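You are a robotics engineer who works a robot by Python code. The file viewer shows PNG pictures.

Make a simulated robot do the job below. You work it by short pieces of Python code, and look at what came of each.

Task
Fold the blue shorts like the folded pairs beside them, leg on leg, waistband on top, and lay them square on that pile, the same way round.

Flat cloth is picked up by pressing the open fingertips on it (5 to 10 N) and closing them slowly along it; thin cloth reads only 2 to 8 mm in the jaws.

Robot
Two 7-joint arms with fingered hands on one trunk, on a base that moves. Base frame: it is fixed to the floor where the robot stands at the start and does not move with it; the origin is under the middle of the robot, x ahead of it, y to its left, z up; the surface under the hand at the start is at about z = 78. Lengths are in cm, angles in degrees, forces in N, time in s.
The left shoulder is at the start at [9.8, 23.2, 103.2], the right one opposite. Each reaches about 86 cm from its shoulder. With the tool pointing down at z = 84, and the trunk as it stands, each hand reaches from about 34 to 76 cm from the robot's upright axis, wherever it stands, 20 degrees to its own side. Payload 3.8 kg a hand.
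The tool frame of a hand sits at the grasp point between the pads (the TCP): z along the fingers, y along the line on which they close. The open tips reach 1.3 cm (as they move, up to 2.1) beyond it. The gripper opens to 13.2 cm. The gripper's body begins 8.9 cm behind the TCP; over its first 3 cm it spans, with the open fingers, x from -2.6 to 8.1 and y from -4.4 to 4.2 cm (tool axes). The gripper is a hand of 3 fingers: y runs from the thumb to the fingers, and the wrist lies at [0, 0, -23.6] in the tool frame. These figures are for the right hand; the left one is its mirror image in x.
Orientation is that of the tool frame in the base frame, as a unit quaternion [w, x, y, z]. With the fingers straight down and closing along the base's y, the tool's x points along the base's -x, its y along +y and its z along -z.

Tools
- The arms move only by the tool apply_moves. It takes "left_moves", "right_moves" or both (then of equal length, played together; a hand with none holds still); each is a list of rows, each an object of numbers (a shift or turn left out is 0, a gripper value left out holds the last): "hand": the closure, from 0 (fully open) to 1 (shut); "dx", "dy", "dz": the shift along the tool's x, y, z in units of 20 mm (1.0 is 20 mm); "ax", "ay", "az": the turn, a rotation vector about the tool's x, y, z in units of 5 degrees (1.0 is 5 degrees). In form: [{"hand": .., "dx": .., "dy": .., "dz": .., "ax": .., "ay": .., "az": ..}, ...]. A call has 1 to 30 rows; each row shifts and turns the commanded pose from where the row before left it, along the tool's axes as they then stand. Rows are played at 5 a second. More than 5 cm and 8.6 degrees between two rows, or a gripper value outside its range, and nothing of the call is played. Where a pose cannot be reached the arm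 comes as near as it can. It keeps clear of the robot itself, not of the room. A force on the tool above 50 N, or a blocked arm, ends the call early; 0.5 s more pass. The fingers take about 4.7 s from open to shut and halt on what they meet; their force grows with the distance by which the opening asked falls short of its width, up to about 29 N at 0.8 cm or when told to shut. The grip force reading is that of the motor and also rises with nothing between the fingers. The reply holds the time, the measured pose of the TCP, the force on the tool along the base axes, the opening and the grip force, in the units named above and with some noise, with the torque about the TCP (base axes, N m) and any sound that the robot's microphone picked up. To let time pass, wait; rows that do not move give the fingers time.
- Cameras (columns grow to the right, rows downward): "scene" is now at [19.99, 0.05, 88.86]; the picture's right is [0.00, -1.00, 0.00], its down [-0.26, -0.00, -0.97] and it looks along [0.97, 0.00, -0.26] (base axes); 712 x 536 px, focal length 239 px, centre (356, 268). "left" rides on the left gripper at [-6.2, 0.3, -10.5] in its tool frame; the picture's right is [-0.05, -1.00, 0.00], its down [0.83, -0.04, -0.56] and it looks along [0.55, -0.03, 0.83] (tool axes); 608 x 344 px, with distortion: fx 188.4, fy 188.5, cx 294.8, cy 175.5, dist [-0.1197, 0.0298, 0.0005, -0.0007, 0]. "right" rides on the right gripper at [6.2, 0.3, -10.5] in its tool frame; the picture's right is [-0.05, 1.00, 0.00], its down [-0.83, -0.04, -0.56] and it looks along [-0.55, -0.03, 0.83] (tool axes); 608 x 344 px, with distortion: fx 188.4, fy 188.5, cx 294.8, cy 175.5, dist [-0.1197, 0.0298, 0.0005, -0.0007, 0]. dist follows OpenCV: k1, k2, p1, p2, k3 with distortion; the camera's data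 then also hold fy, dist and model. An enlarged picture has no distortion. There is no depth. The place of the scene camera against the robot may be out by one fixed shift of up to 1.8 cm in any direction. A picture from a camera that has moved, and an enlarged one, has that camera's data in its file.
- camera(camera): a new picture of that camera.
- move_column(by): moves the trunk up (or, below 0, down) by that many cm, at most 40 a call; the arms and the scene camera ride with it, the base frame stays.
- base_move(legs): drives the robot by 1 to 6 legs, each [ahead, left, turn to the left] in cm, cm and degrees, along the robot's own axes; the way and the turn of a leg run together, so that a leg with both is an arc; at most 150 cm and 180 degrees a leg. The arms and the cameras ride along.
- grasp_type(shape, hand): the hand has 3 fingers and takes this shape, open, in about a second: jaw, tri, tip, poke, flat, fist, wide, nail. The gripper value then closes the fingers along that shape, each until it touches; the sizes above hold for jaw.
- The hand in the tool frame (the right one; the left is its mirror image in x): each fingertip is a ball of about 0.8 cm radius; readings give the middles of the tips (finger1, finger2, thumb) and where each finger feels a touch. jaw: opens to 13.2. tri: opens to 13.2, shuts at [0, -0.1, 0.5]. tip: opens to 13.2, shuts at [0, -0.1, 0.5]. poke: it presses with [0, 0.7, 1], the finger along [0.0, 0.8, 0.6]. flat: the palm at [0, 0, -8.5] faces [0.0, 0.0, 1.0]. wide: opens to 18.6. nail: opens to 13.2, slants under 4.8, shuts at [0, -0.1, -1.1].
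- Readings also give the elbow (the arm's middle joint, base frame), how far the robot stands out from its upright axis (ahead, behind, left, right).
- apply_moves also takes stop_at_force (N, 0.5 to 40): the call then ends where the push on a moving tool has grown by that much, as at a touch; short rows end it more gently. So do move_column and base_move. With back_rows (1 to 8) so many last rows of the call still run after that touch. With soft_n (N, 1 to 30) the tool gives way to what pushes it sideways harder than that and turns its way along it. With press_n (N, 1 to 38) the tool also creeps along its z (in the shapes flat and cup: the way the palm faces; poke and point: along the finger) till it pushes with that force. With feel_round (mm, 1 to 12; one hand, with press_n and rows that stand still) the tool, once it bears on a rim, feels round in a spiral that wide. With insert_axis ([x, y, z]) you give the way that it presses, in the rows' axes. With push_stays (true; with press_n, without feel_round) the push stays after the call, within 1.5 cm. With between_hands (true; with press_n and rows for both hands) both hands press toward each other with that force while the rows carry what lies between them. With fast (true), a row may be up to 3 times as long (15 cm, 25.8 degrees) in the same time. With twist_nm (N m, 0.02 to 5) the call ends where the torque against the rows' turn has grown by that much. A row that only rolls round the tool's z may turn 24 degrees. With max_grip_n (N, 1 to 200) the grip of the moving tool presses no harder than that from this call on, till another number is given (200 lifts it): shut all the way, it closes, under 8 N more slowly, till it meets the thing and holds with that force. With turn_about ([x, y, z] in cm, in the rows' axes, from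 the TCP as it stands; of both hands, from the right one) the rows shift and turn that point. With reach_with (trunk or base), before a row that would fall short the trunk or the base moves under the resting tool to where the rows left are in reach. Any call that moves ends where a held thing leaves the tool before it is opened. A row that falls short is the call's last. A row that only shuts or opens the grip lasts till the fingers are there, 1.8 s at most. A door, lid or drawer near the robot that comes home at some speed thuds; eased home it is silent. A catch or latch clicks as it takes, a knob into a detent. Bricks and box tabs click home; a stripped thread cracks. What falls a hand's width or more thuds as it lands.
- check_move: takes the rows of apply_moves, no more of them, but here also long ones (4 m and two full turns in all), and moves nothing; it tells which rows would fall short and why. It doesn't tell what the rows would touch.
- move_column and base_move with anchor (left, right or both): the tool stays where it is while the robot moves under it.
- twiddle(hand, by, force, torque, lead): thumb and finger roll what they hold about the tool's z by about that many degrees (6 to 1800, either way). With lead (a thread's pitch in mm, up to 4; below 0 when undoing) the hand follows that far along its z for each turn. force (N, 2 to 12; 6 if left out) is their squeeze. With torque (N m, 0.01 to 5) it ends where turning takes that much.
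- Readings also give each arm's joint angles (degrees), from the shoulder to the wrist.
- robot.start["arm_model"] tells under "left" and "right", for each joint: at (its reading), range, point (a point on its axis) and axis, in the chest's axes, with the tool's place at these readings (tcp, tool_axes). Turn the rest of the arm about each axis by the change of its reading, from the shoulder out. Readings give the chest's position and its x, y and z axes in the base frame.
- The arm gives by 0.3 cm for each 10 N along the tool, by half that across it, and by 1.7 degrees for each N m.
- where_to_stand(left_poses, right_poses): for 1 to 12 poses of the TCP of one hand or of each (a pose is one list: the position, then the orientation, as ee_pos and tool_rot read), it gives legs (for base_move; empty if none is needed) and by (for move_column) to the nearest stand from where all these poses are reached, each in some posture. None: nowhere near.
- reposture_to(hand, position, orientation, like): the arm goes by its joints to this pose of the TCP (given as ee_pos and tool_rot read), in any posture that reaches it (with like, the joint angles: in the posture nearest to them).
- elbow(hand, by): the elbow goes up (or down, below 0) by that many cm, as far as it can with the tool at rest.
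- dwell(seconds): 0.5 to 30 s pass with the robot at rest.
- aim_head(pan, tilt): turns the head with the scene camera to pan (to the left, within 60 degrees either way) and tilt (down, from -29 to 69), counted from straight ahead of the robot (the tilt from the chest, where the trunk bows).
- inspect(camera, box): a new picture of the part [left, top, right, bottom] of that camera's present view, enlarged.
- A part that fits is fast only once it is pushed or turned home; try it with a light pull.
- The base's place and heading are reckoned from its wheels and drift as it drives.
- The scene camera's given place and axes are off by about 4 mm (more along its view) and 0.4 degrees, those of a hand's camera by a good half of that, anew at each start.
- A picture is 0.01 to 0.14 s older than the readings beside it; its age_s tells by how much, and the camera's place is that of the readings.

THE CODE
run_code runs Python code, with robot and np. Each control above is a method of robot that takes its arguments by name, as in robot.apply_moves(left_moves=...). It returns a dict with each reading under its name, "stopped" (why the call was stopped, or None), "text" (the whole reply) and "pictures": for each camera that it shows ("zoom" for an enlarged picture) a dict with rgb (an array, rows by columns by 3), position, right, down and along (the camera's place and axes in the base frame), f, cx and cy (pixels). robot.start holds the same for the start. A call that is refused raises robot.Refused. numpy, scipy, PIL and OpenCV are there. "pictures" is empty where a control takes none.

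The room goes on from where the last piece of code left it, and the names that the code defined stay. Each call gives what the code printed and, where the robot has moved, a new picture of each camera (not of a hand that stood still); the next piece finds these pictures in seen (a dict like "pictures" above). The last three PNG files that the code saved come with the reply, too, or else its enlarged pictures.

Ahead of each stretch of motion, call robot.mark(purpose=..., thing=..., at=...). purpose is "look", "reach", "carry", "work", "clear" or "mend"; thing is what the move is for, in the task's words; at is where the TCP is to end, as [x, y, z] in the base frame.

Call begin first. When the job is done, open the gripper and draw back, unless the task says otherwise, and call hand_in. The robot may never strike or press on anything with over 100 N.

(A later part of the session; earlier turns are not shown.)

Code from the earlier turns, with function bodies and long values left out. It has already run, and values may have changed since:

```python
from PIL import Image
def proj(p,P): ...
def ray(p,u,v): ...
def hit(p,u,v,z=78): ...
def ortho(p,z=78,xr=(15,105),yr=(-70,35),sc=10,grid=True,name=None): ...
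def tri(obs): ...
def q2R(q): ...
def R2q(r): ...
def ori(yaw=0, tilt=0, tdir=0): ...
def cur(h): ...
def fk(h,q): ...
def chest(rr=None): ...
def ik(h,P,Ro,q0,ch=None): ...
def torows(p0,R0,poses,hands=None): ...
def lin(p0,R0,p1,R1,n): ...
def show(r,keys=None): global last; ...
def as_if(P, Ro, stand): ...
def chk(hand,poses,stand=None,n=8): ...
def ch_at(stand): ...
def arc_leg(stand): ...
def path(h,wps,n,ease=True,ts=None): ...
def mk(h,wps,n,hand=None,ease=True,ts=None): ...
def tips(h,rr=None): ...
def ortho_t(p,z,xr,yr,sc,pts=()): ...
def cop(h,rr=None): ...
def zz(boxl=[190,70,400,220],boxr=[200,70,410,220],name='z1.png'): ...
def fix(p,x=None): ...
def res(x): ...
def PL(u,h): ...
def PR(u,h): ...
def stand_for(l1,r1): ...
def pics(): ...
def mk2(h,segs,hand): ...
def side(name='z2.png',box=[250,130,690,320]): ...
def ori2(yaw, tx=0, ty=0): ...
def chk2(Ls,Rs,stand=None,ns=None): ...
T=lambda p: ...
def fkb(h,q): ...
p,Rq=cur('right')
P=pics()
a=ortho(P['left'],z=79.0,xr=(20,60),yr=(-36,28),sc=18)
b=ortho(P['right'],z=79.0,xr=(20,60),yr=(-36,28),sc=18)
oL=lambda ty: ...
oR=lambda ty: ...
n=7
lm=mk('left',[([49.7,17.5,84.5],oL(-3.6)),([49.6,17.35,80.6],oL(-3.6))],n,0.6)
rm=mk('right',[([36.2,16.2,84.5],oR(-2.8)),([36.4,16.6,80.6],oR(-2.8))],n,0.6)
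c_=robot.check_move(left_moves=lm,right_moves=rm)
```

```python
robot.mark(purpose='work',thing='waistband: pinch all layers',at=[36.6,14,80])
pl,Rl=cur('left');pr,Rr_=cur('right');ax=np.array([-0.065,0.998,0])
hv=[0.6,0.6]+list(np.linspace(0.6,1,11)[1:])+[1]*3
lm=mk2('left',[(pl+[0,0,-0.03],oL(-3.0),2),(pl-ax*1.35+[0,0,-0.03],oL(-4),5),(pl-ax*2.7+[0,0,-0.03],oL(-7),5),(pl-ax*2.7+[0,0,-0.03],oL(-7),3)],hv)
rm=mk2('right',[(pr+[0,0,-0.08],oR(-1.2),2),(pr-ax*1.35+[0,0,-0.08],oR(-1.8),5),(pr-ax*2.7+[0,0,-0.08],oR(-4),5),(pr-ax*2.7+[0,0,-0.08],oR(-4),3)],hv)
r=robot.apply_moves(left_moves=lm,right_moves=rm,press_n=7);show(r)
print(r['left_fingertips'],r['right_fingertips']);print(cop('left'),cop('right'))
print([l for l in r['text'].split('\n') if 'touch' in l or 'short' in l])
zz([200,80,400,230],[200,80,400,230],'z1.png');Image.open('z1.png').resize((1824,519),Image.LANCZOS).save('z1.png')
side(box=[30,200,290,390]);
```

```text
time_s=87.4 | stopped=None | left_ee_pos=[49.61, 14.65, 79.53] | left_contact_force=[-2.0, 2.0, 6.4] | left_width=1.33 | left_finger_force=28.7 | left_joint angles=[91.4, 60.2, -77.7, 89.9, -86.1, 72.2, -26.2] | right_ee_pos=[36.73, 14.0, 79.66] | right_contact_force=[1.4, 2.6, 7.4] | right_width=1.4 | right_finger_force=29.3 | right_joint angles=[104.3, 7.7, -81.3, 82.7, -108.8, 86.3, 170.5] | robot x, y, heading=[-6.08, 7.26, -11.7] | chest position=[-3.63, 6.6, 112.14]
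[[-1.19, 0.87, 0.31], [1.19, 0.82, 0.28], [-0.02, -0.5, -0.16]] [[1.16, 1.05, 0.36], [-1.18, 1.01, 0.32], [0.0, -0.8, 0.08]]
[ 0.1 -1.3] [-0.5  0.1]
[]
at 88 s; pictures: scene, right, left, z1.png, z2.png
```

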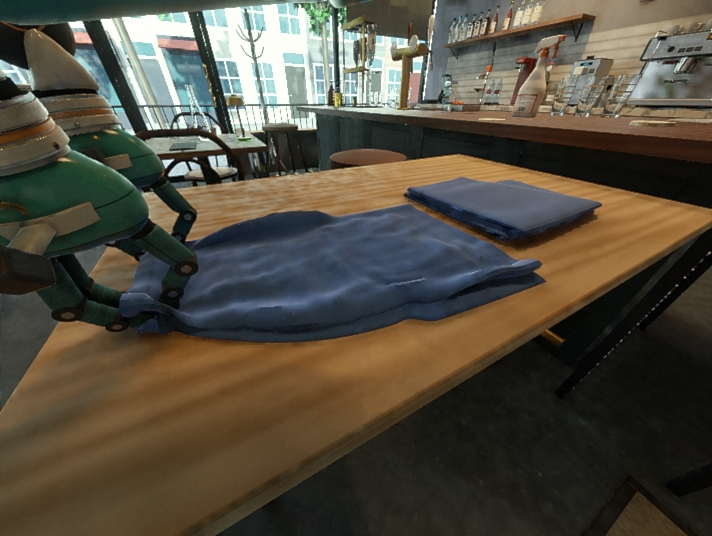

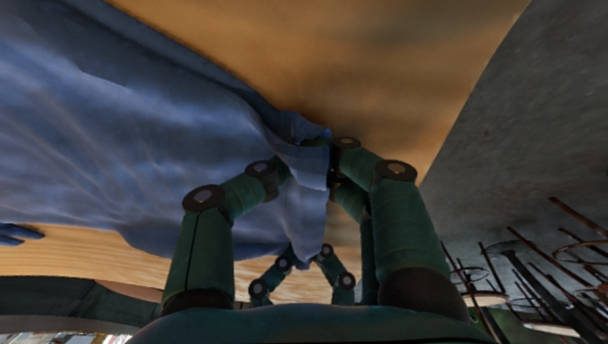

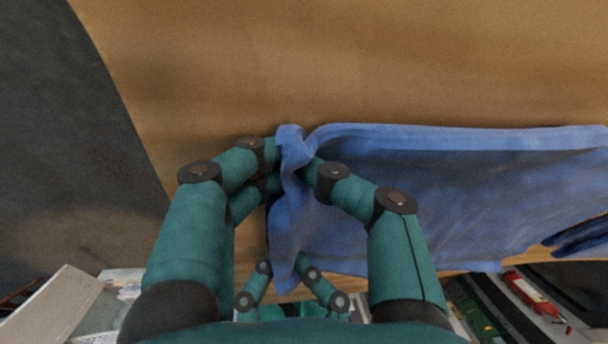

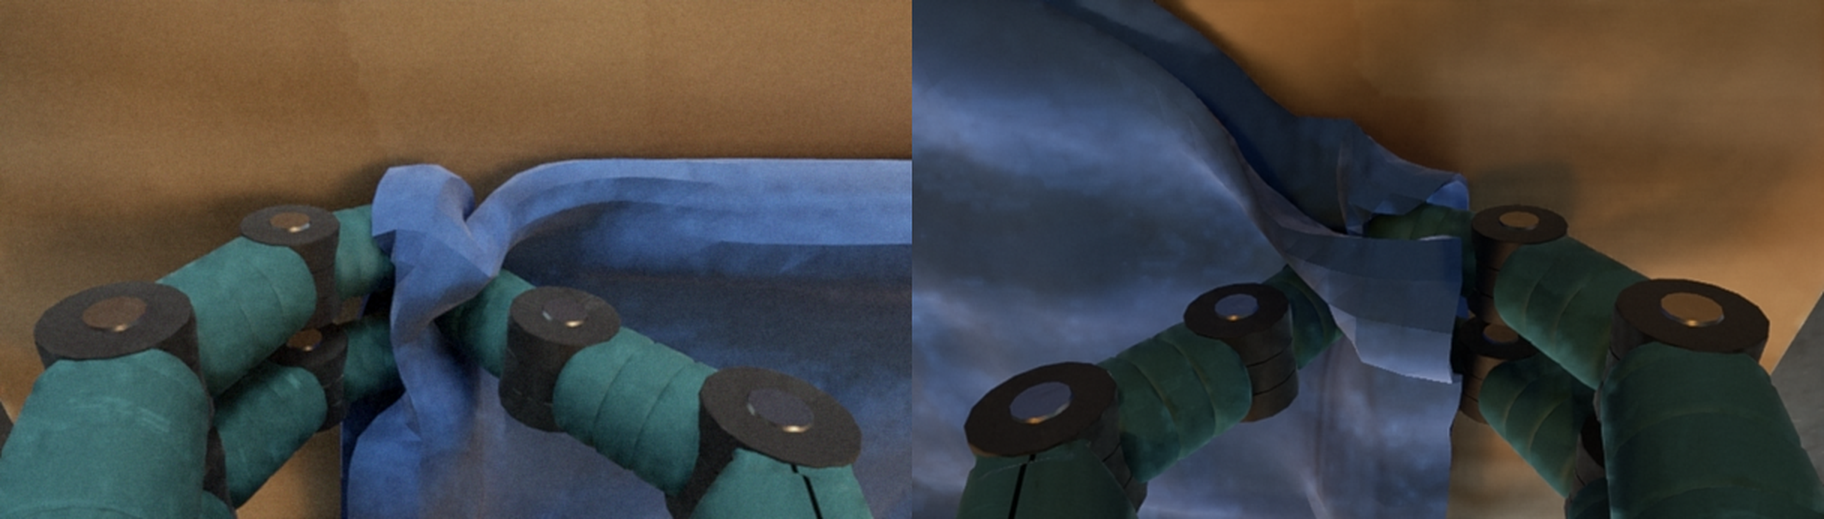

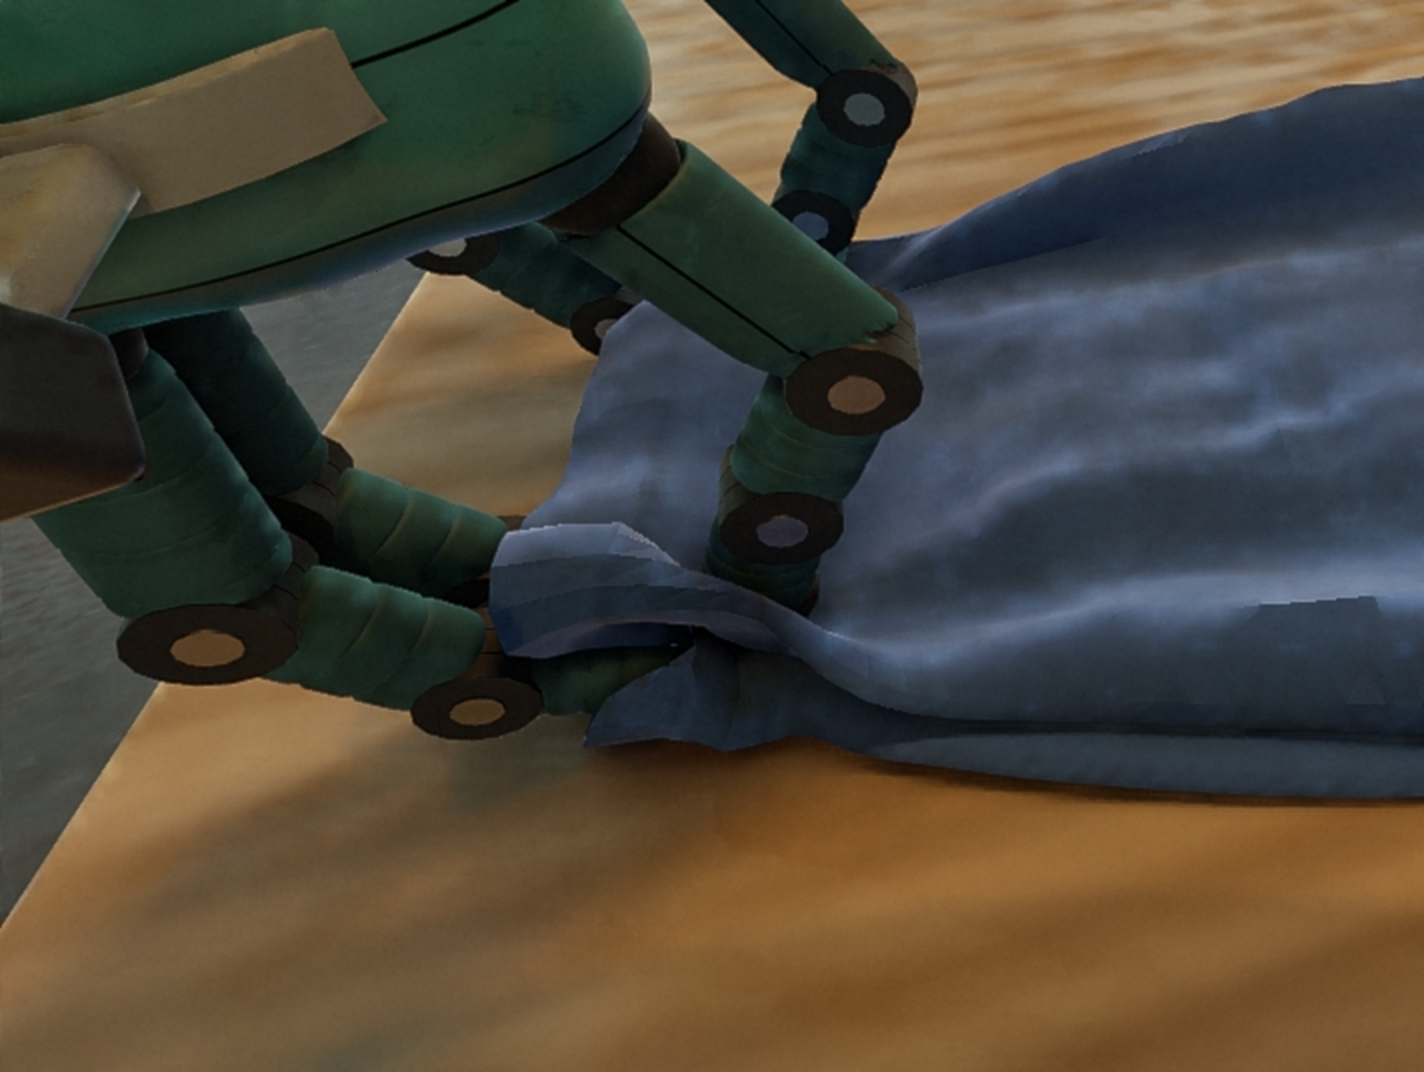

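```python
pl,Rl=cur('left');pr,Rr_=cur('right')
GL=pl-ax*21.3;GR=pr-ax*21.3;GL[2]=GR[2]=79.6;print(GL,GR)
QL=lambda u,h:GL+ax*u+[0,0,h];QR=lambda u,h:GR+ax*u+[0,0,h]
robot.mark(purpose='work',thing='blue shorts: fold the waistband over onto the legs',at=list(QR(-20.1,2.8)))
W=[(19.6,2.8,-5),(14,7.8,-3),(7,14.4,0),(0.8,20.3,3)]
lm=mk('left',[(QL(u,h),oL(t)) for u,h,t in W],13,1)
rm=mk('right',[(QR(u,h),oR(t)) for u,h,t in W],13,1)
c_=robot.check_move(left_moves=lm,right_moves=rm);print(c_['text'])
if 'short' not in c_['text']:
    r=robot.apply_moves(left_moves=lm,right_moves=rm);show(r)
    zz([200,60,400,230],[200,60,400,230],'z1.png');Image.open('z1.png').resize((1824,519),Image.LANCZOS).save('z1.png')
    side(box=[200,30,600,330]);
```

```text
[50.99 -6.61 79.6 ] [38.11 -7.26 79.6 ]
every row is in reach
left fingertips at the last pose, as now bent (base frame): [[52.1, -4.9, 99.3], [49.7, -5.2, 99.6], [51.0, -6.4, 99.7]]
right fingertips at the last pose, as now bent (base frame): [[36.8, -5.5, 99.2], [39.2, -5.4, 99.6], [38.1, -7.3, 99.6]]
time_s=91.3 | stopped=None | left_ee_pos=[50.96, -5.91, 99.64] | left_contact_force=[-2.2, 0.2, -1.1] | left_width=0.8 | left_finger_force=29.0 | left_joint angles=[121.6, 21.8, -75.9, 43.2, -79.5, 101.3, -26.1] | right_ee_pos=[38.06, -6.53, 99.64] | right_contact_force=[2.0, 0.4, -0.3] | right_width=1.23 | right_finger_force=29.1 | right_joint angles=[108.0, 49.7, -60.6, 109.6, -88.2, 96.2, 156.8] | robot x, y, heading=[-6.08, 7.25, -11.7] | chest position=[-3.55, 6.55, 112.11]
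at 92 s; pictures: scene, right, left, z1.png, z2.png
```

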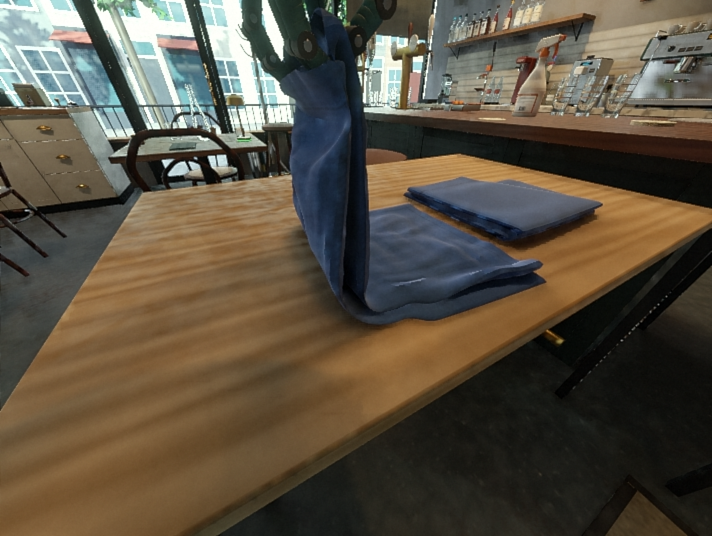

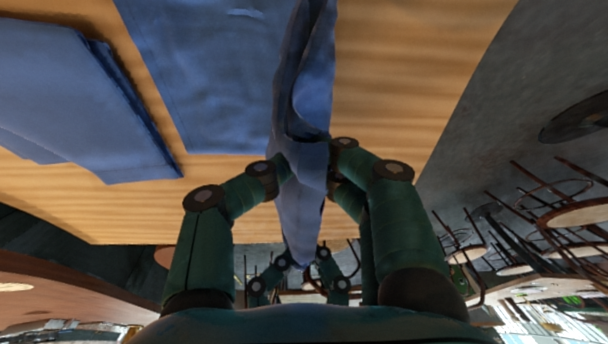

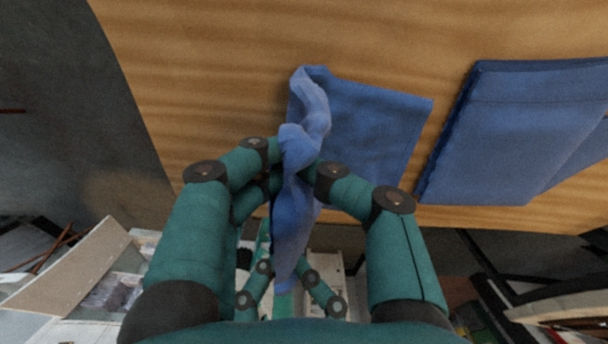

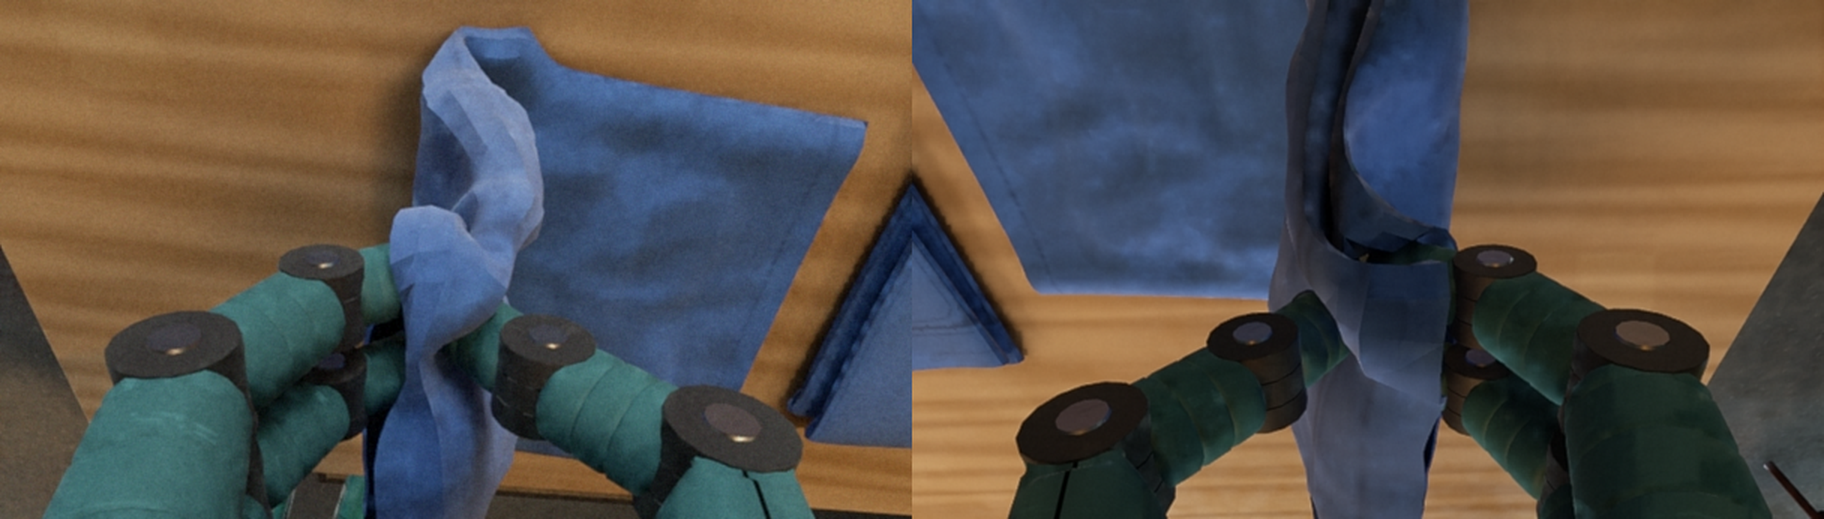

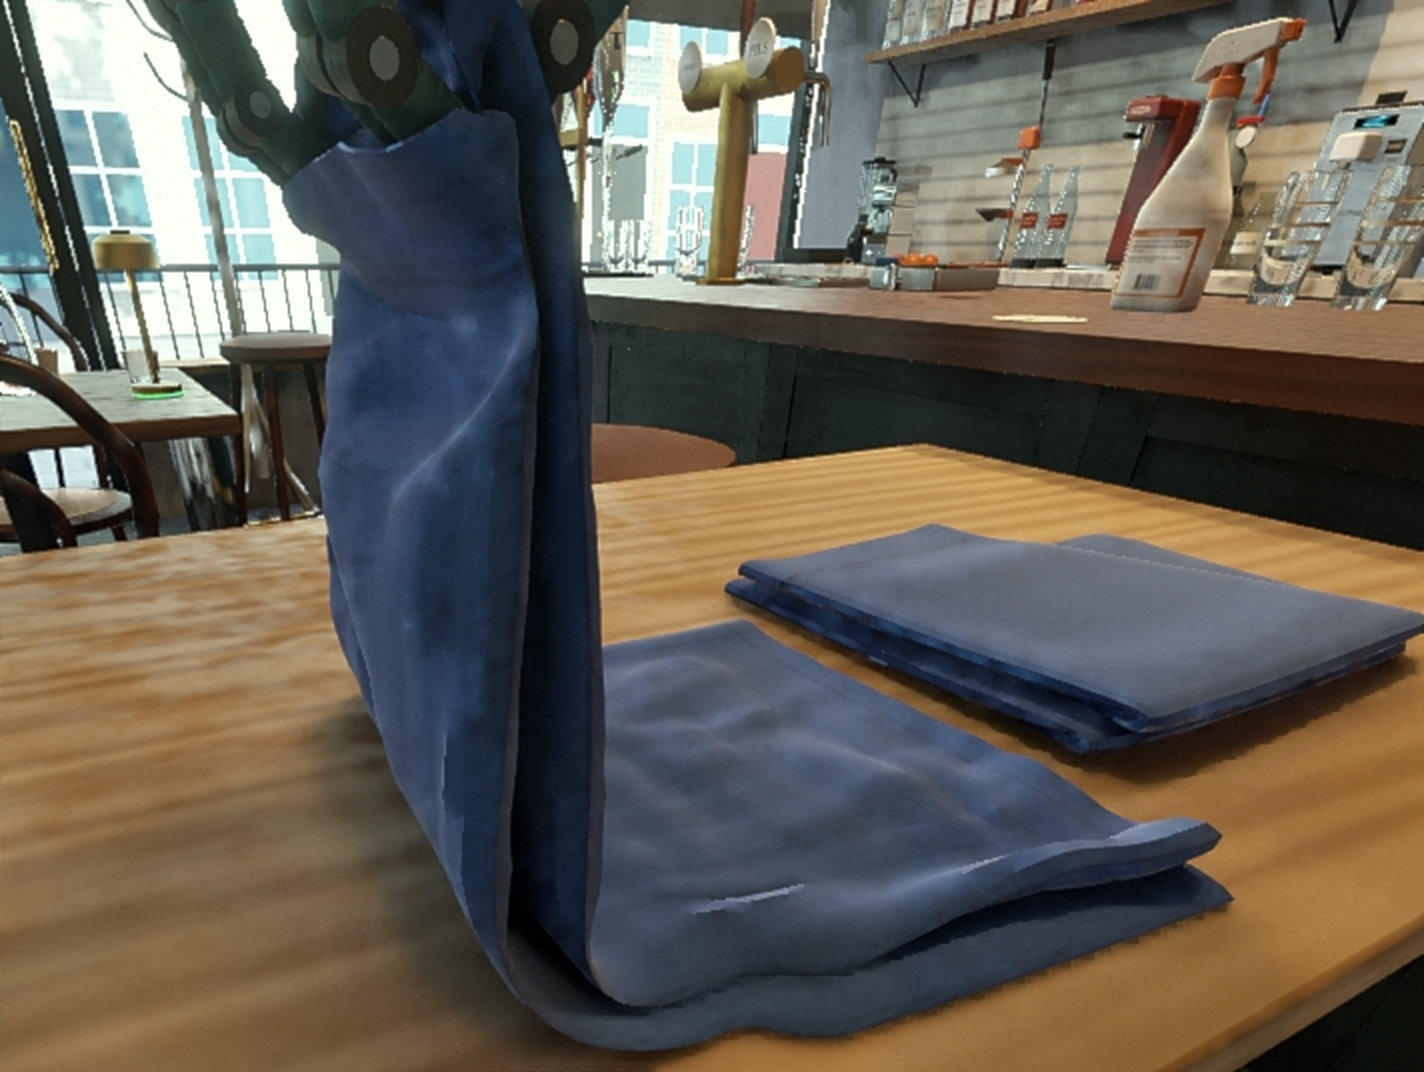

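```python
GL=GL+[-0.7,-0.05,0]
lm=mk('left',[(QL(-0.6,20.1),oL(4))],2,1,ease=False);rm=mk('right',[(QR(-0.6,20.1),oR(4))],2,1,ease=False)
r=robot.apply_moves(left_moves=lm,right_moves=rm);show(r)
for st in ((-6.3,0,-13),(-6.5,-8,-15),(-6.8,-16,-16.5),(-7,-24,-18)):
    print(st,chk2([(QL(-0.6,20.1),oL(4))],[(QR(-0.6,20.1),oR(4))],st,[10]))
print(chk2([(QL(-0.6,20.1),oL(4)),(QL(-10,11.5),oL(14)),(QL(-20.1,2.8),oL(25))],[(QR(-0.6,20.1),oR(4)),(QR(-10,11.5),oR(14)),(QR(-20.1,2.8),oR(25))],(-7,-24,-18),[10,6,6]))
print(robot.where_to_stand(left_poses=[list(QL(-20.1,2.8))+R2q(oL(25))],right_poses=[list(QR(-20.1,2.8))+R2q(oR(25))])['text'])
```

```text
time_s=92.7 | stopped=None | left_ee_pos=[50.37, -7.18, 99.68] | left_contact_force=[-0.2, 0.5, -0.9] | left_width=0.8 | left_finger_force=29.1 | left_joint angles=[122.6, 18.6, -76.5, 39.9, -80.0, 101.9, -26.1] | right_ee_pos=[38.13, -7.79, 99.68] | right_contact_force=[0.1, -0.1, -0.5] | right_width=1.23 | right_finger_force=29.1 | right_joint angles=[106.5, 52.3, -59.4, 110.4, -87.6, 95.1, 154.5] | robot x, y, heading=[-6.08, 7.26, -11.7] | chest position=[-3.55, 6.57, 112.12]
(-6.3, 0, -13) every row is in reach
(-6.5, -8, -15) every row is in reach
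(-6.8, -16, -16.5) every row is in reach
(-7, -24, -18) every row is in reach
every row is in reach
legs: [[15.0, -22.5, 0.0], [0.0, 0.0, -15.0]]
by: 0.0
at 93 s; pictures: scene, right, left
```

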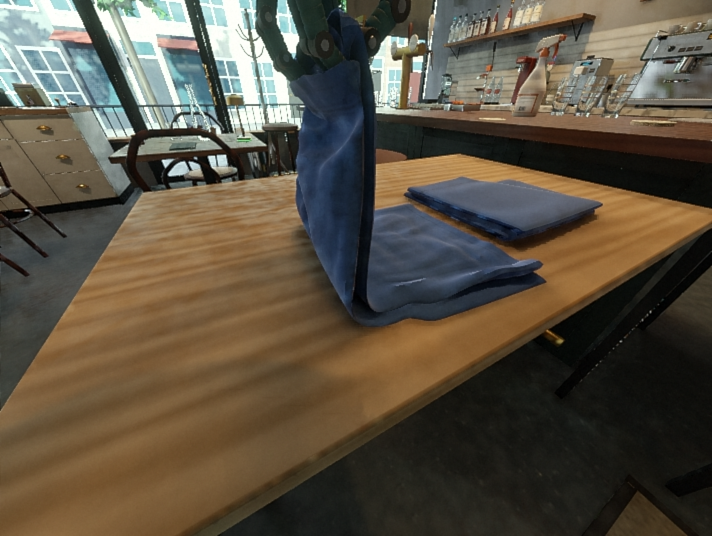

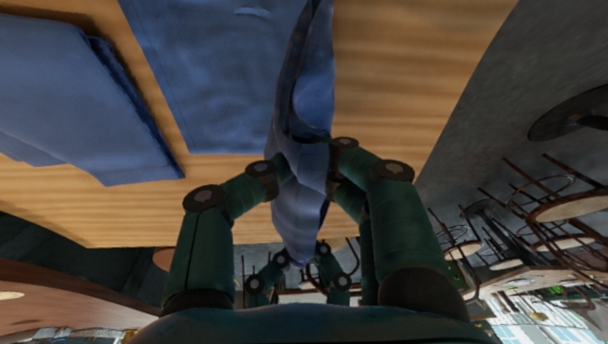

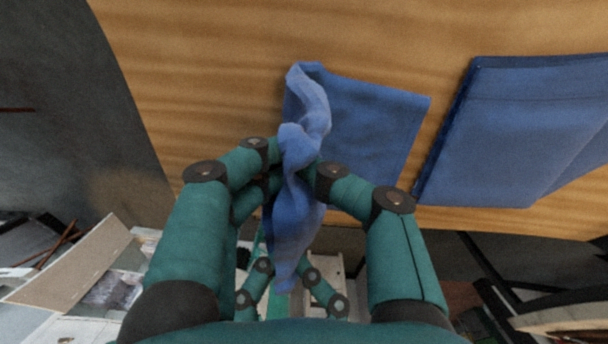

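```python
leg=arc_leg((-7,-24,-18));print(leg)
r=robot.base_move(legs=[leg],anchor='both');show(r);print(r['text'][-150:])
r=robot.aim_head(pan=20,tilt=32);show(r);print(r['head pan, tilt'])
P=pics()
a=ortho(P['left'],z=79.0,xr=(20,64),yr=(-64,4),sc=16);b=ortho(P['right'],z=79.0,xr=(20,64),yr=(-64,4),sc=16)
Image.fromarray(np.vstack([a,b])).save('z0.png')
```

```text
[7.125922930280578, -30.46705120691245, -6.300000000000001]
time_s=100.3 | stopped=None | left_ee_pos=[50.02, -7.73, 99.75] | left_contact_force=[0.0, 0.2, -0.7] | left_width=0.8 | left_finger_force=28.8 | left_joint angles=[106.0, 82.1, -71.7, 95.0, -76.4, 100.4, -29.9] | right_ee_pos=[37.78, -8.38, 99.69] | right_contact_force=[-0.1, -0.3, -0.3] | right_width=1.19 | right_finger_force=28.6 | right_joint angles=[129.8, -7.0, -65.7, 53.9, -91.2, 90.3, 154.7] | robot x, y, heading=[-7.33, -25.27, -17.4] | chest position=[-4.75, -25.77, 112.18]
n: [-4.75, -25.77, 112.18]
chest axes: [[0.8898, -0.2823, -0.3586], [0.3025, 0.9531, 0.0003], [0.3417, -0.1087, 0.9335]]
head pan, tilt: [-12.1, 35.0]
time_s=101.7 | stopped=None | left_ee_pos=[50.05, -7.71, 99.73] | left_contact_force=[0.0, 0.4, -0.7] | left_width=0.8 | left_finger_force=29.3 | left_joint angles=[106.0, 82.1, -71.7, 95.0, -76.4, 100.4, -29.9] | right_ee_pos=[37.83, -8.38, 99.68] | right_contact_force=[-0.1, -0.3, -0.4] | right_width=1.19 | right_finger_force=28.9 | right_joint angles=[129.8, -6.9, -65.7, 54.0, -91.2, 90.3, 154.7] | robot x, y, heading=[-7.32, -25.26, -17.4] | chest position=[-4.72, -25.74, 112.18]
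[20.0, 32.1]
at 102 s; pictures: scene, right, left, z0.png
```

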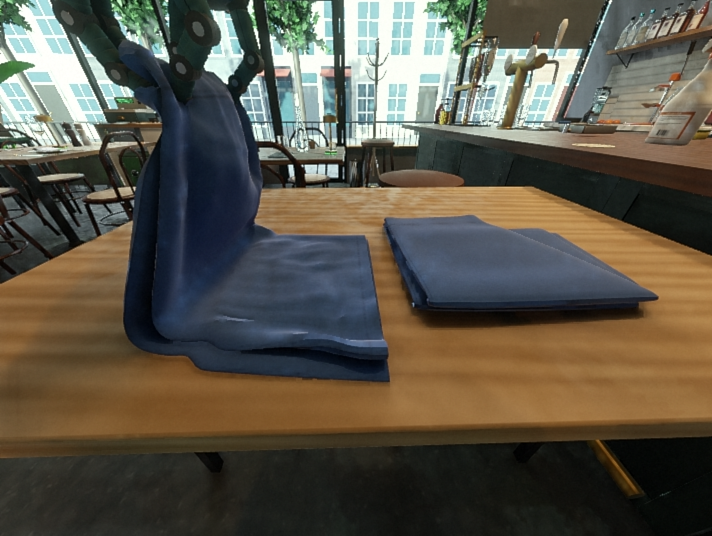

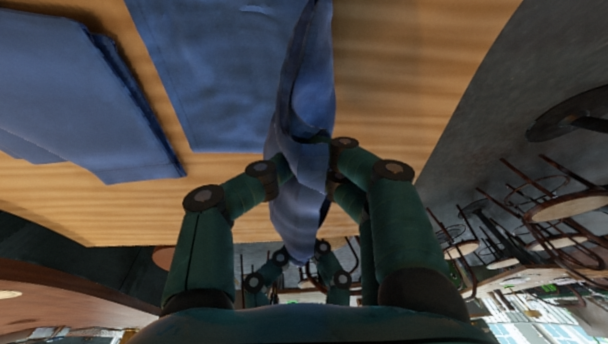

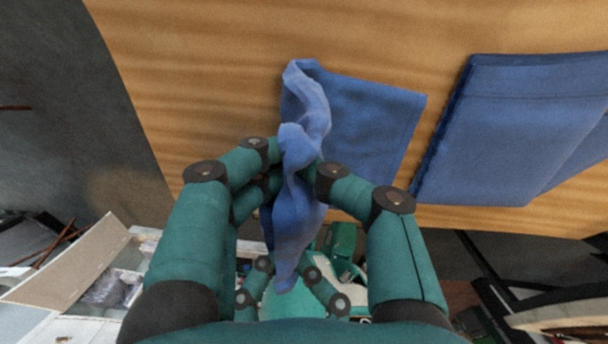

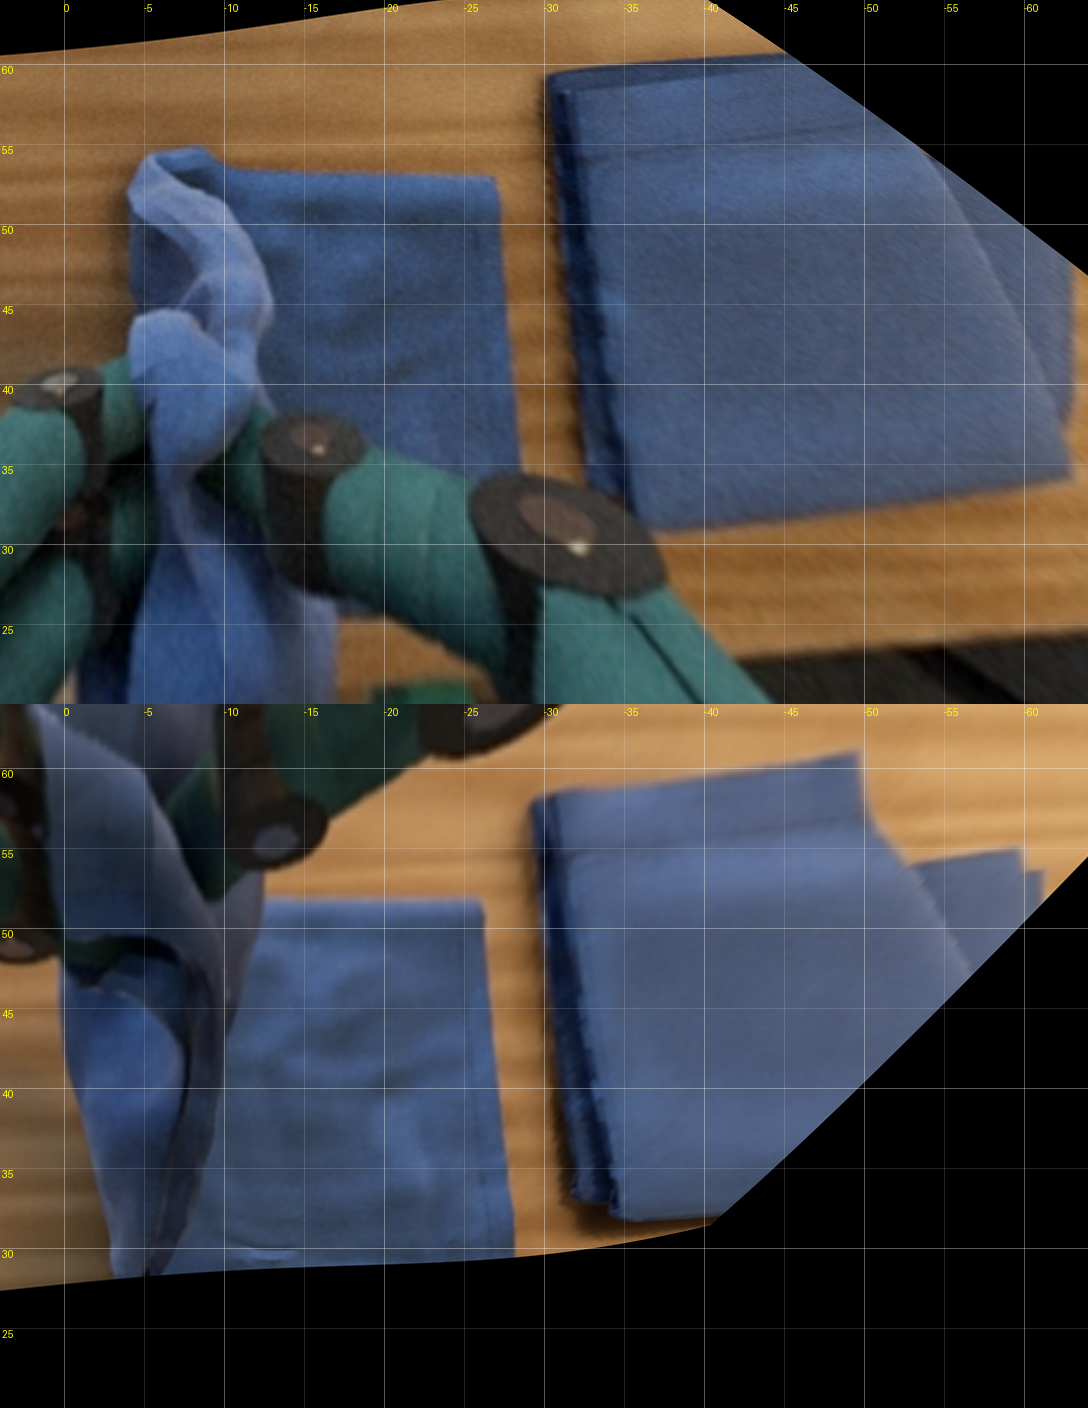

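```python
GL=GL+[0.15,0,0]
W=[(-4.5,17.2,8),(-10,11.7,15),(-15,6.8,21),(-19.2,3.0,26)]
lm=mk('left',[(QL(u,h),oL(t)) for u,h,t in W],13,1)
rm=mk('right',[(QR(u-0.1,h),oR(t)) for u,h,t in W],13,1)
c_=robot.check_move(left_moves=lm,right_moves=rm);print(c_['text'])
if 'short' not in c_['text']:
    r=robot.apply_moves(left_moves=lm,right_moves=rm);show(r)
    P=pics()
    a=ortho(P['left'],z=80,xr=(20,64),yr=(-44,4),sc=16);b=ortho(P['right'],z=80,xr=(20,64),yr=(-44,4),sc=16)
    Image.fromarray(np.hstack([a,b])).save('z0.png')
    side(box=[110,170,470,400]);
```

```text
every row is in reach
left fingertips at the last pose, as now bent (base frame): [[52.8, -24.8, 82.6], [50.5, -25.0, 82.7], [51.7, -26.2, 82.4]]
right fingertips at the last pose, as now bent (base frame): [[38.1, -25.5, 82.5], [40.5, -25.5, 82.9], [39.5, -27.2, 82.2]]
time_s=104.8 | stopped=None | left_ee_pos=[51.67, -25.75, 82.67] | left_contact_force=[-0.3, 0.7, 0.3] | left_width=0.77 | left_finger_force=29.0 | left_joint angles=[103.5, 33.3, -85.5, 59.4, -93.5, 102.2, -20.6] | right_ee_pos=[39.39, -26.56, 82.58] | right_contact_force=[0.4, 0.4, -0.1] | right_width=1.12 | right_finger_force=28.9 | right_joint angles=[91.8, 30.4, -70.3, 95.5, -102.6, 63.0, 149.1] | robot x, y, heading=[-7.32, -25.26, -17.4] | chest position=[-4.72, -25.74, 112.18]
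at 105 s; pictures: scene, right, left, z0.png, z2.png
```

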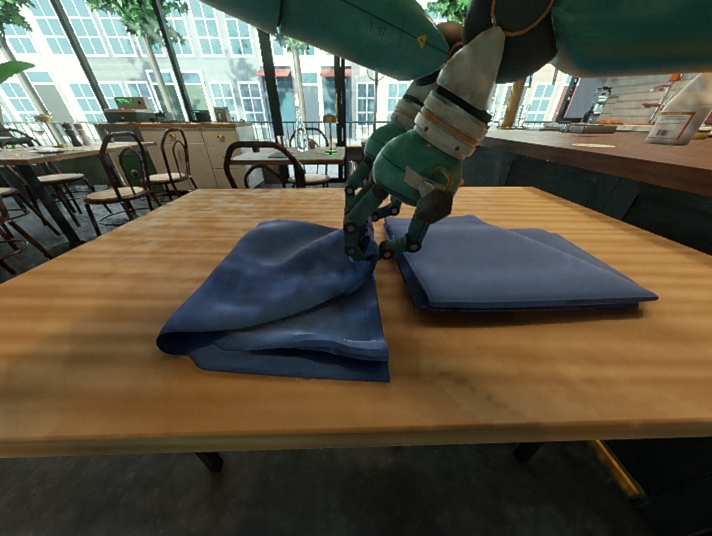

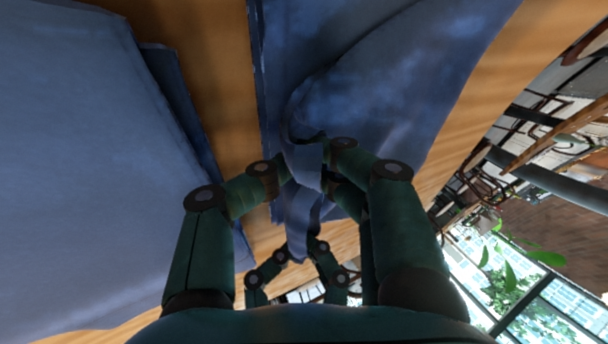

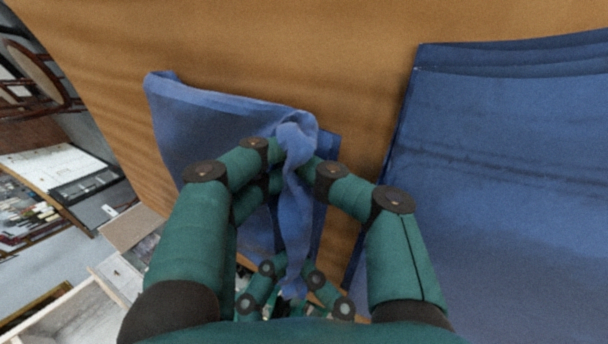

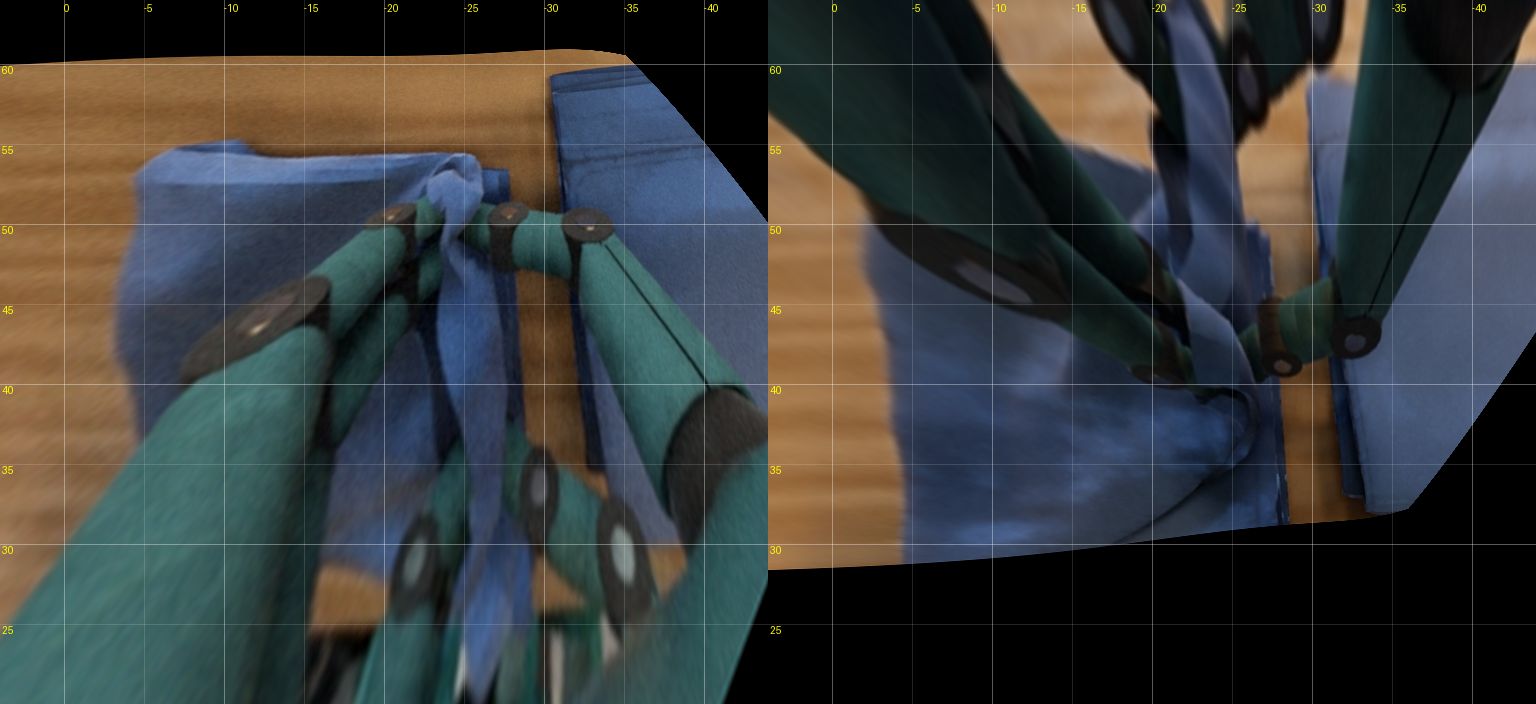

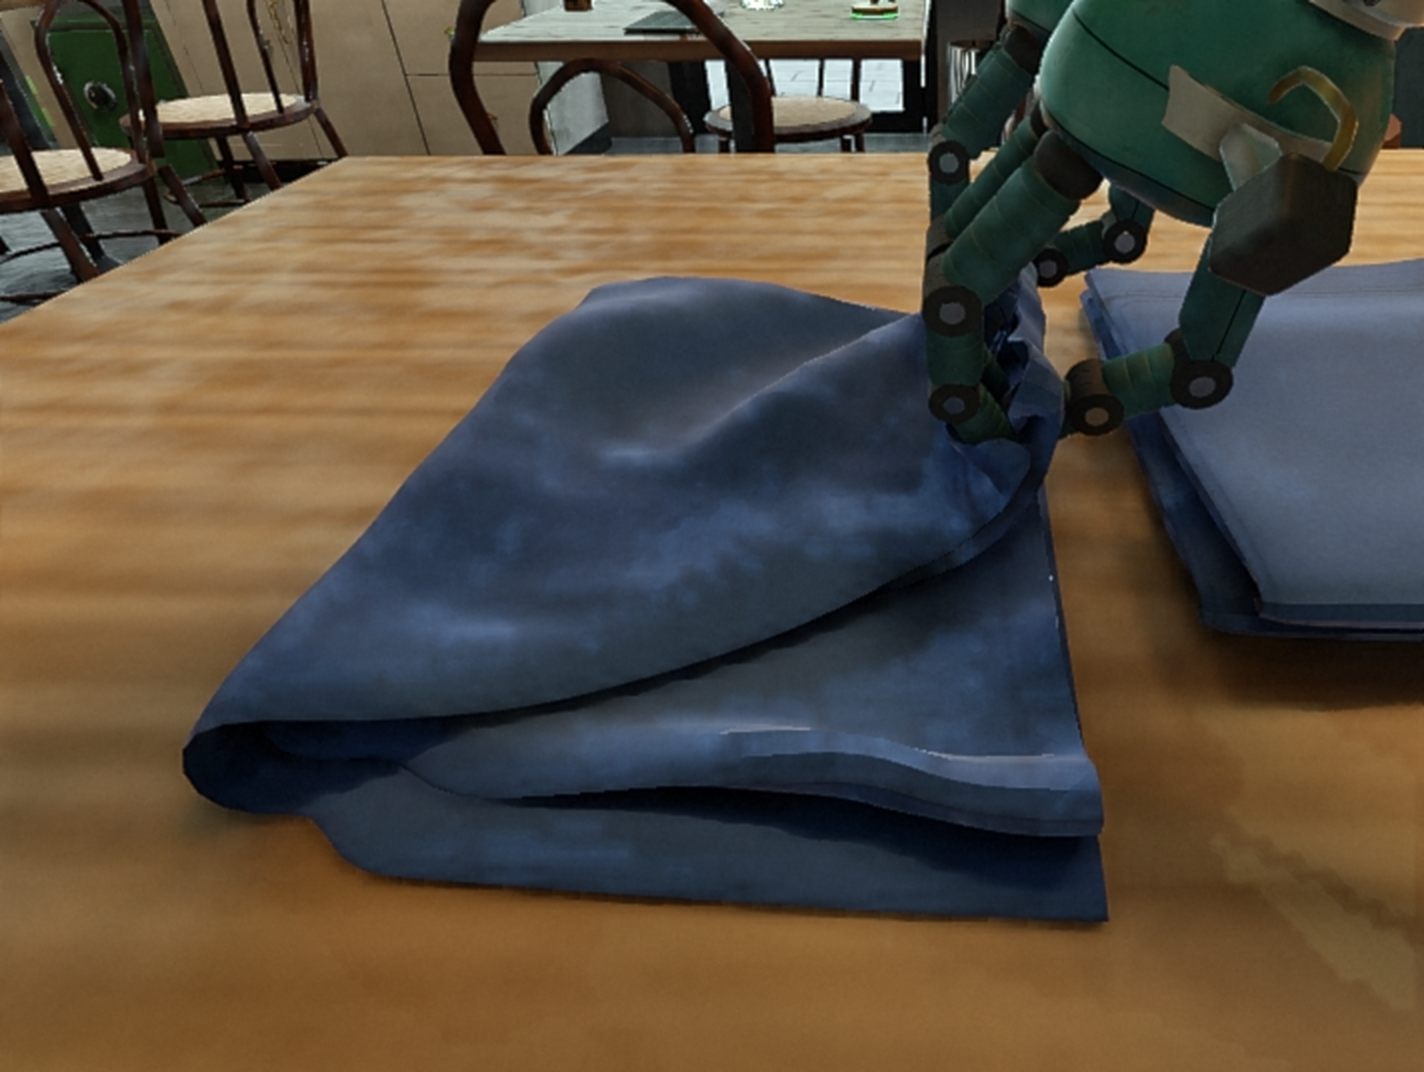

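```python
hv=[1,1,1]+[0.93,0.86,0.79,0.72]+[0.72]*6+[0.7,0.66,0.62,0.58]
def seg(Q,o,d=0):
    return [(Q(-20.7+d,2.8),o(25),3),(Q(-22.6+d,3.0),o(15),4),(Q(-26+d,2.9),o(5),3),(Q(-29.5+d,3.0),o(0),3),(Q(-29.5+d,9.5),o(0),4)]
lm=mk2('left',seg(QL,oL),hv);rm=mk2('right',seg(QR,oR,-0.3),hv)
c_=robot.check_move(left_moves=lm,right_moves=rm);print(c_['text'])
if 'short' not in c_['text']:
    r=robot.apply_moves(left_moves=lm[:3],right_moves=rm[:3]);show(r)
    robot.mark(purpose='clear',thing='folded blue shorts',at=list(QR(-29.8,9.5)))
    r=robot.apply_moves(left_moves=lm[3:],right_moves=rm[3:]);show(r)
    P=pics()
    a=ortho(P['left'],z=80,xr=(20,64),yr=(-44,4),sc=16);b=ortho(P['right'],z=80,xr=(20,64),yr=(-44,4),sc=16)
    Image.fromarray(np.hstack([a,b])).save('z0.png')
    side(box=[130,170,490,400]);
```

```text
every row is in reach
left fingertips at the last pose, as now bent (base frame): [[53.6, -35.3, 88.6], [51.2, -35.4, 88.8], [52.5, -36.6, 89.1]]
right fingertips at the last pose, as now bent (base frame): [[38.8, -36.1, 88.6], [41.2, -35.9, 88.9], [40.2, -37.8, 89.0]]
time_s=105.8 | stopped=None | left_ee_pos=[51.8, -27.34, 82.31] | left_contact_force=[-0.3, 0.8, 0.1] | left_width=0.77 | left_finger_force=29.5 | left_joint angles=[103.6, 30.6, -85.1, 55.4, -93.3, 101.5, -21.4] | right_ee_pos=[39.42, -28.12, 82.44] | right_contact_force=[0.3, 0.3, 0.0] | right_width=1.12 | right_finger_force=29.0 | right_joint angles=[91.2, 32.3, -70.1, 96.1, -101.7, 63.3, 147.0] | robot x, y, heading=[-7.32, -25.26, -17.4] | chest position=[-4.72, -25.75, 112.18]
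time_s=109.2 | stopped=None | left_ee_pos=[52.43, -36.13, 89.08] | left_contact_force=[0.2, 0.1, -0.2] | left_width=5.49 | left_finger_force=0.0 | left_joint angles=[106.1, 35.0, -72.9, 59.1, -86.6, 91.6, -21.5] | right_ee_pos=[40.08, -36.91, 89.09] | right_contact_force=[0.1, 0.0, -0.2] | right_width=5.49 | right_finger_force=0.1 | right_joint angles=[106.6, 35.3, -74.3, 96.8, -98.3, 85.2, 151.1] | robot x, y, heading=[-7.32, -25.26, -17.4] | chest position=[-4.7, -25.75, 112.16]
at 109 s; pictures: scene, right, left, z0.png, z2.png
```

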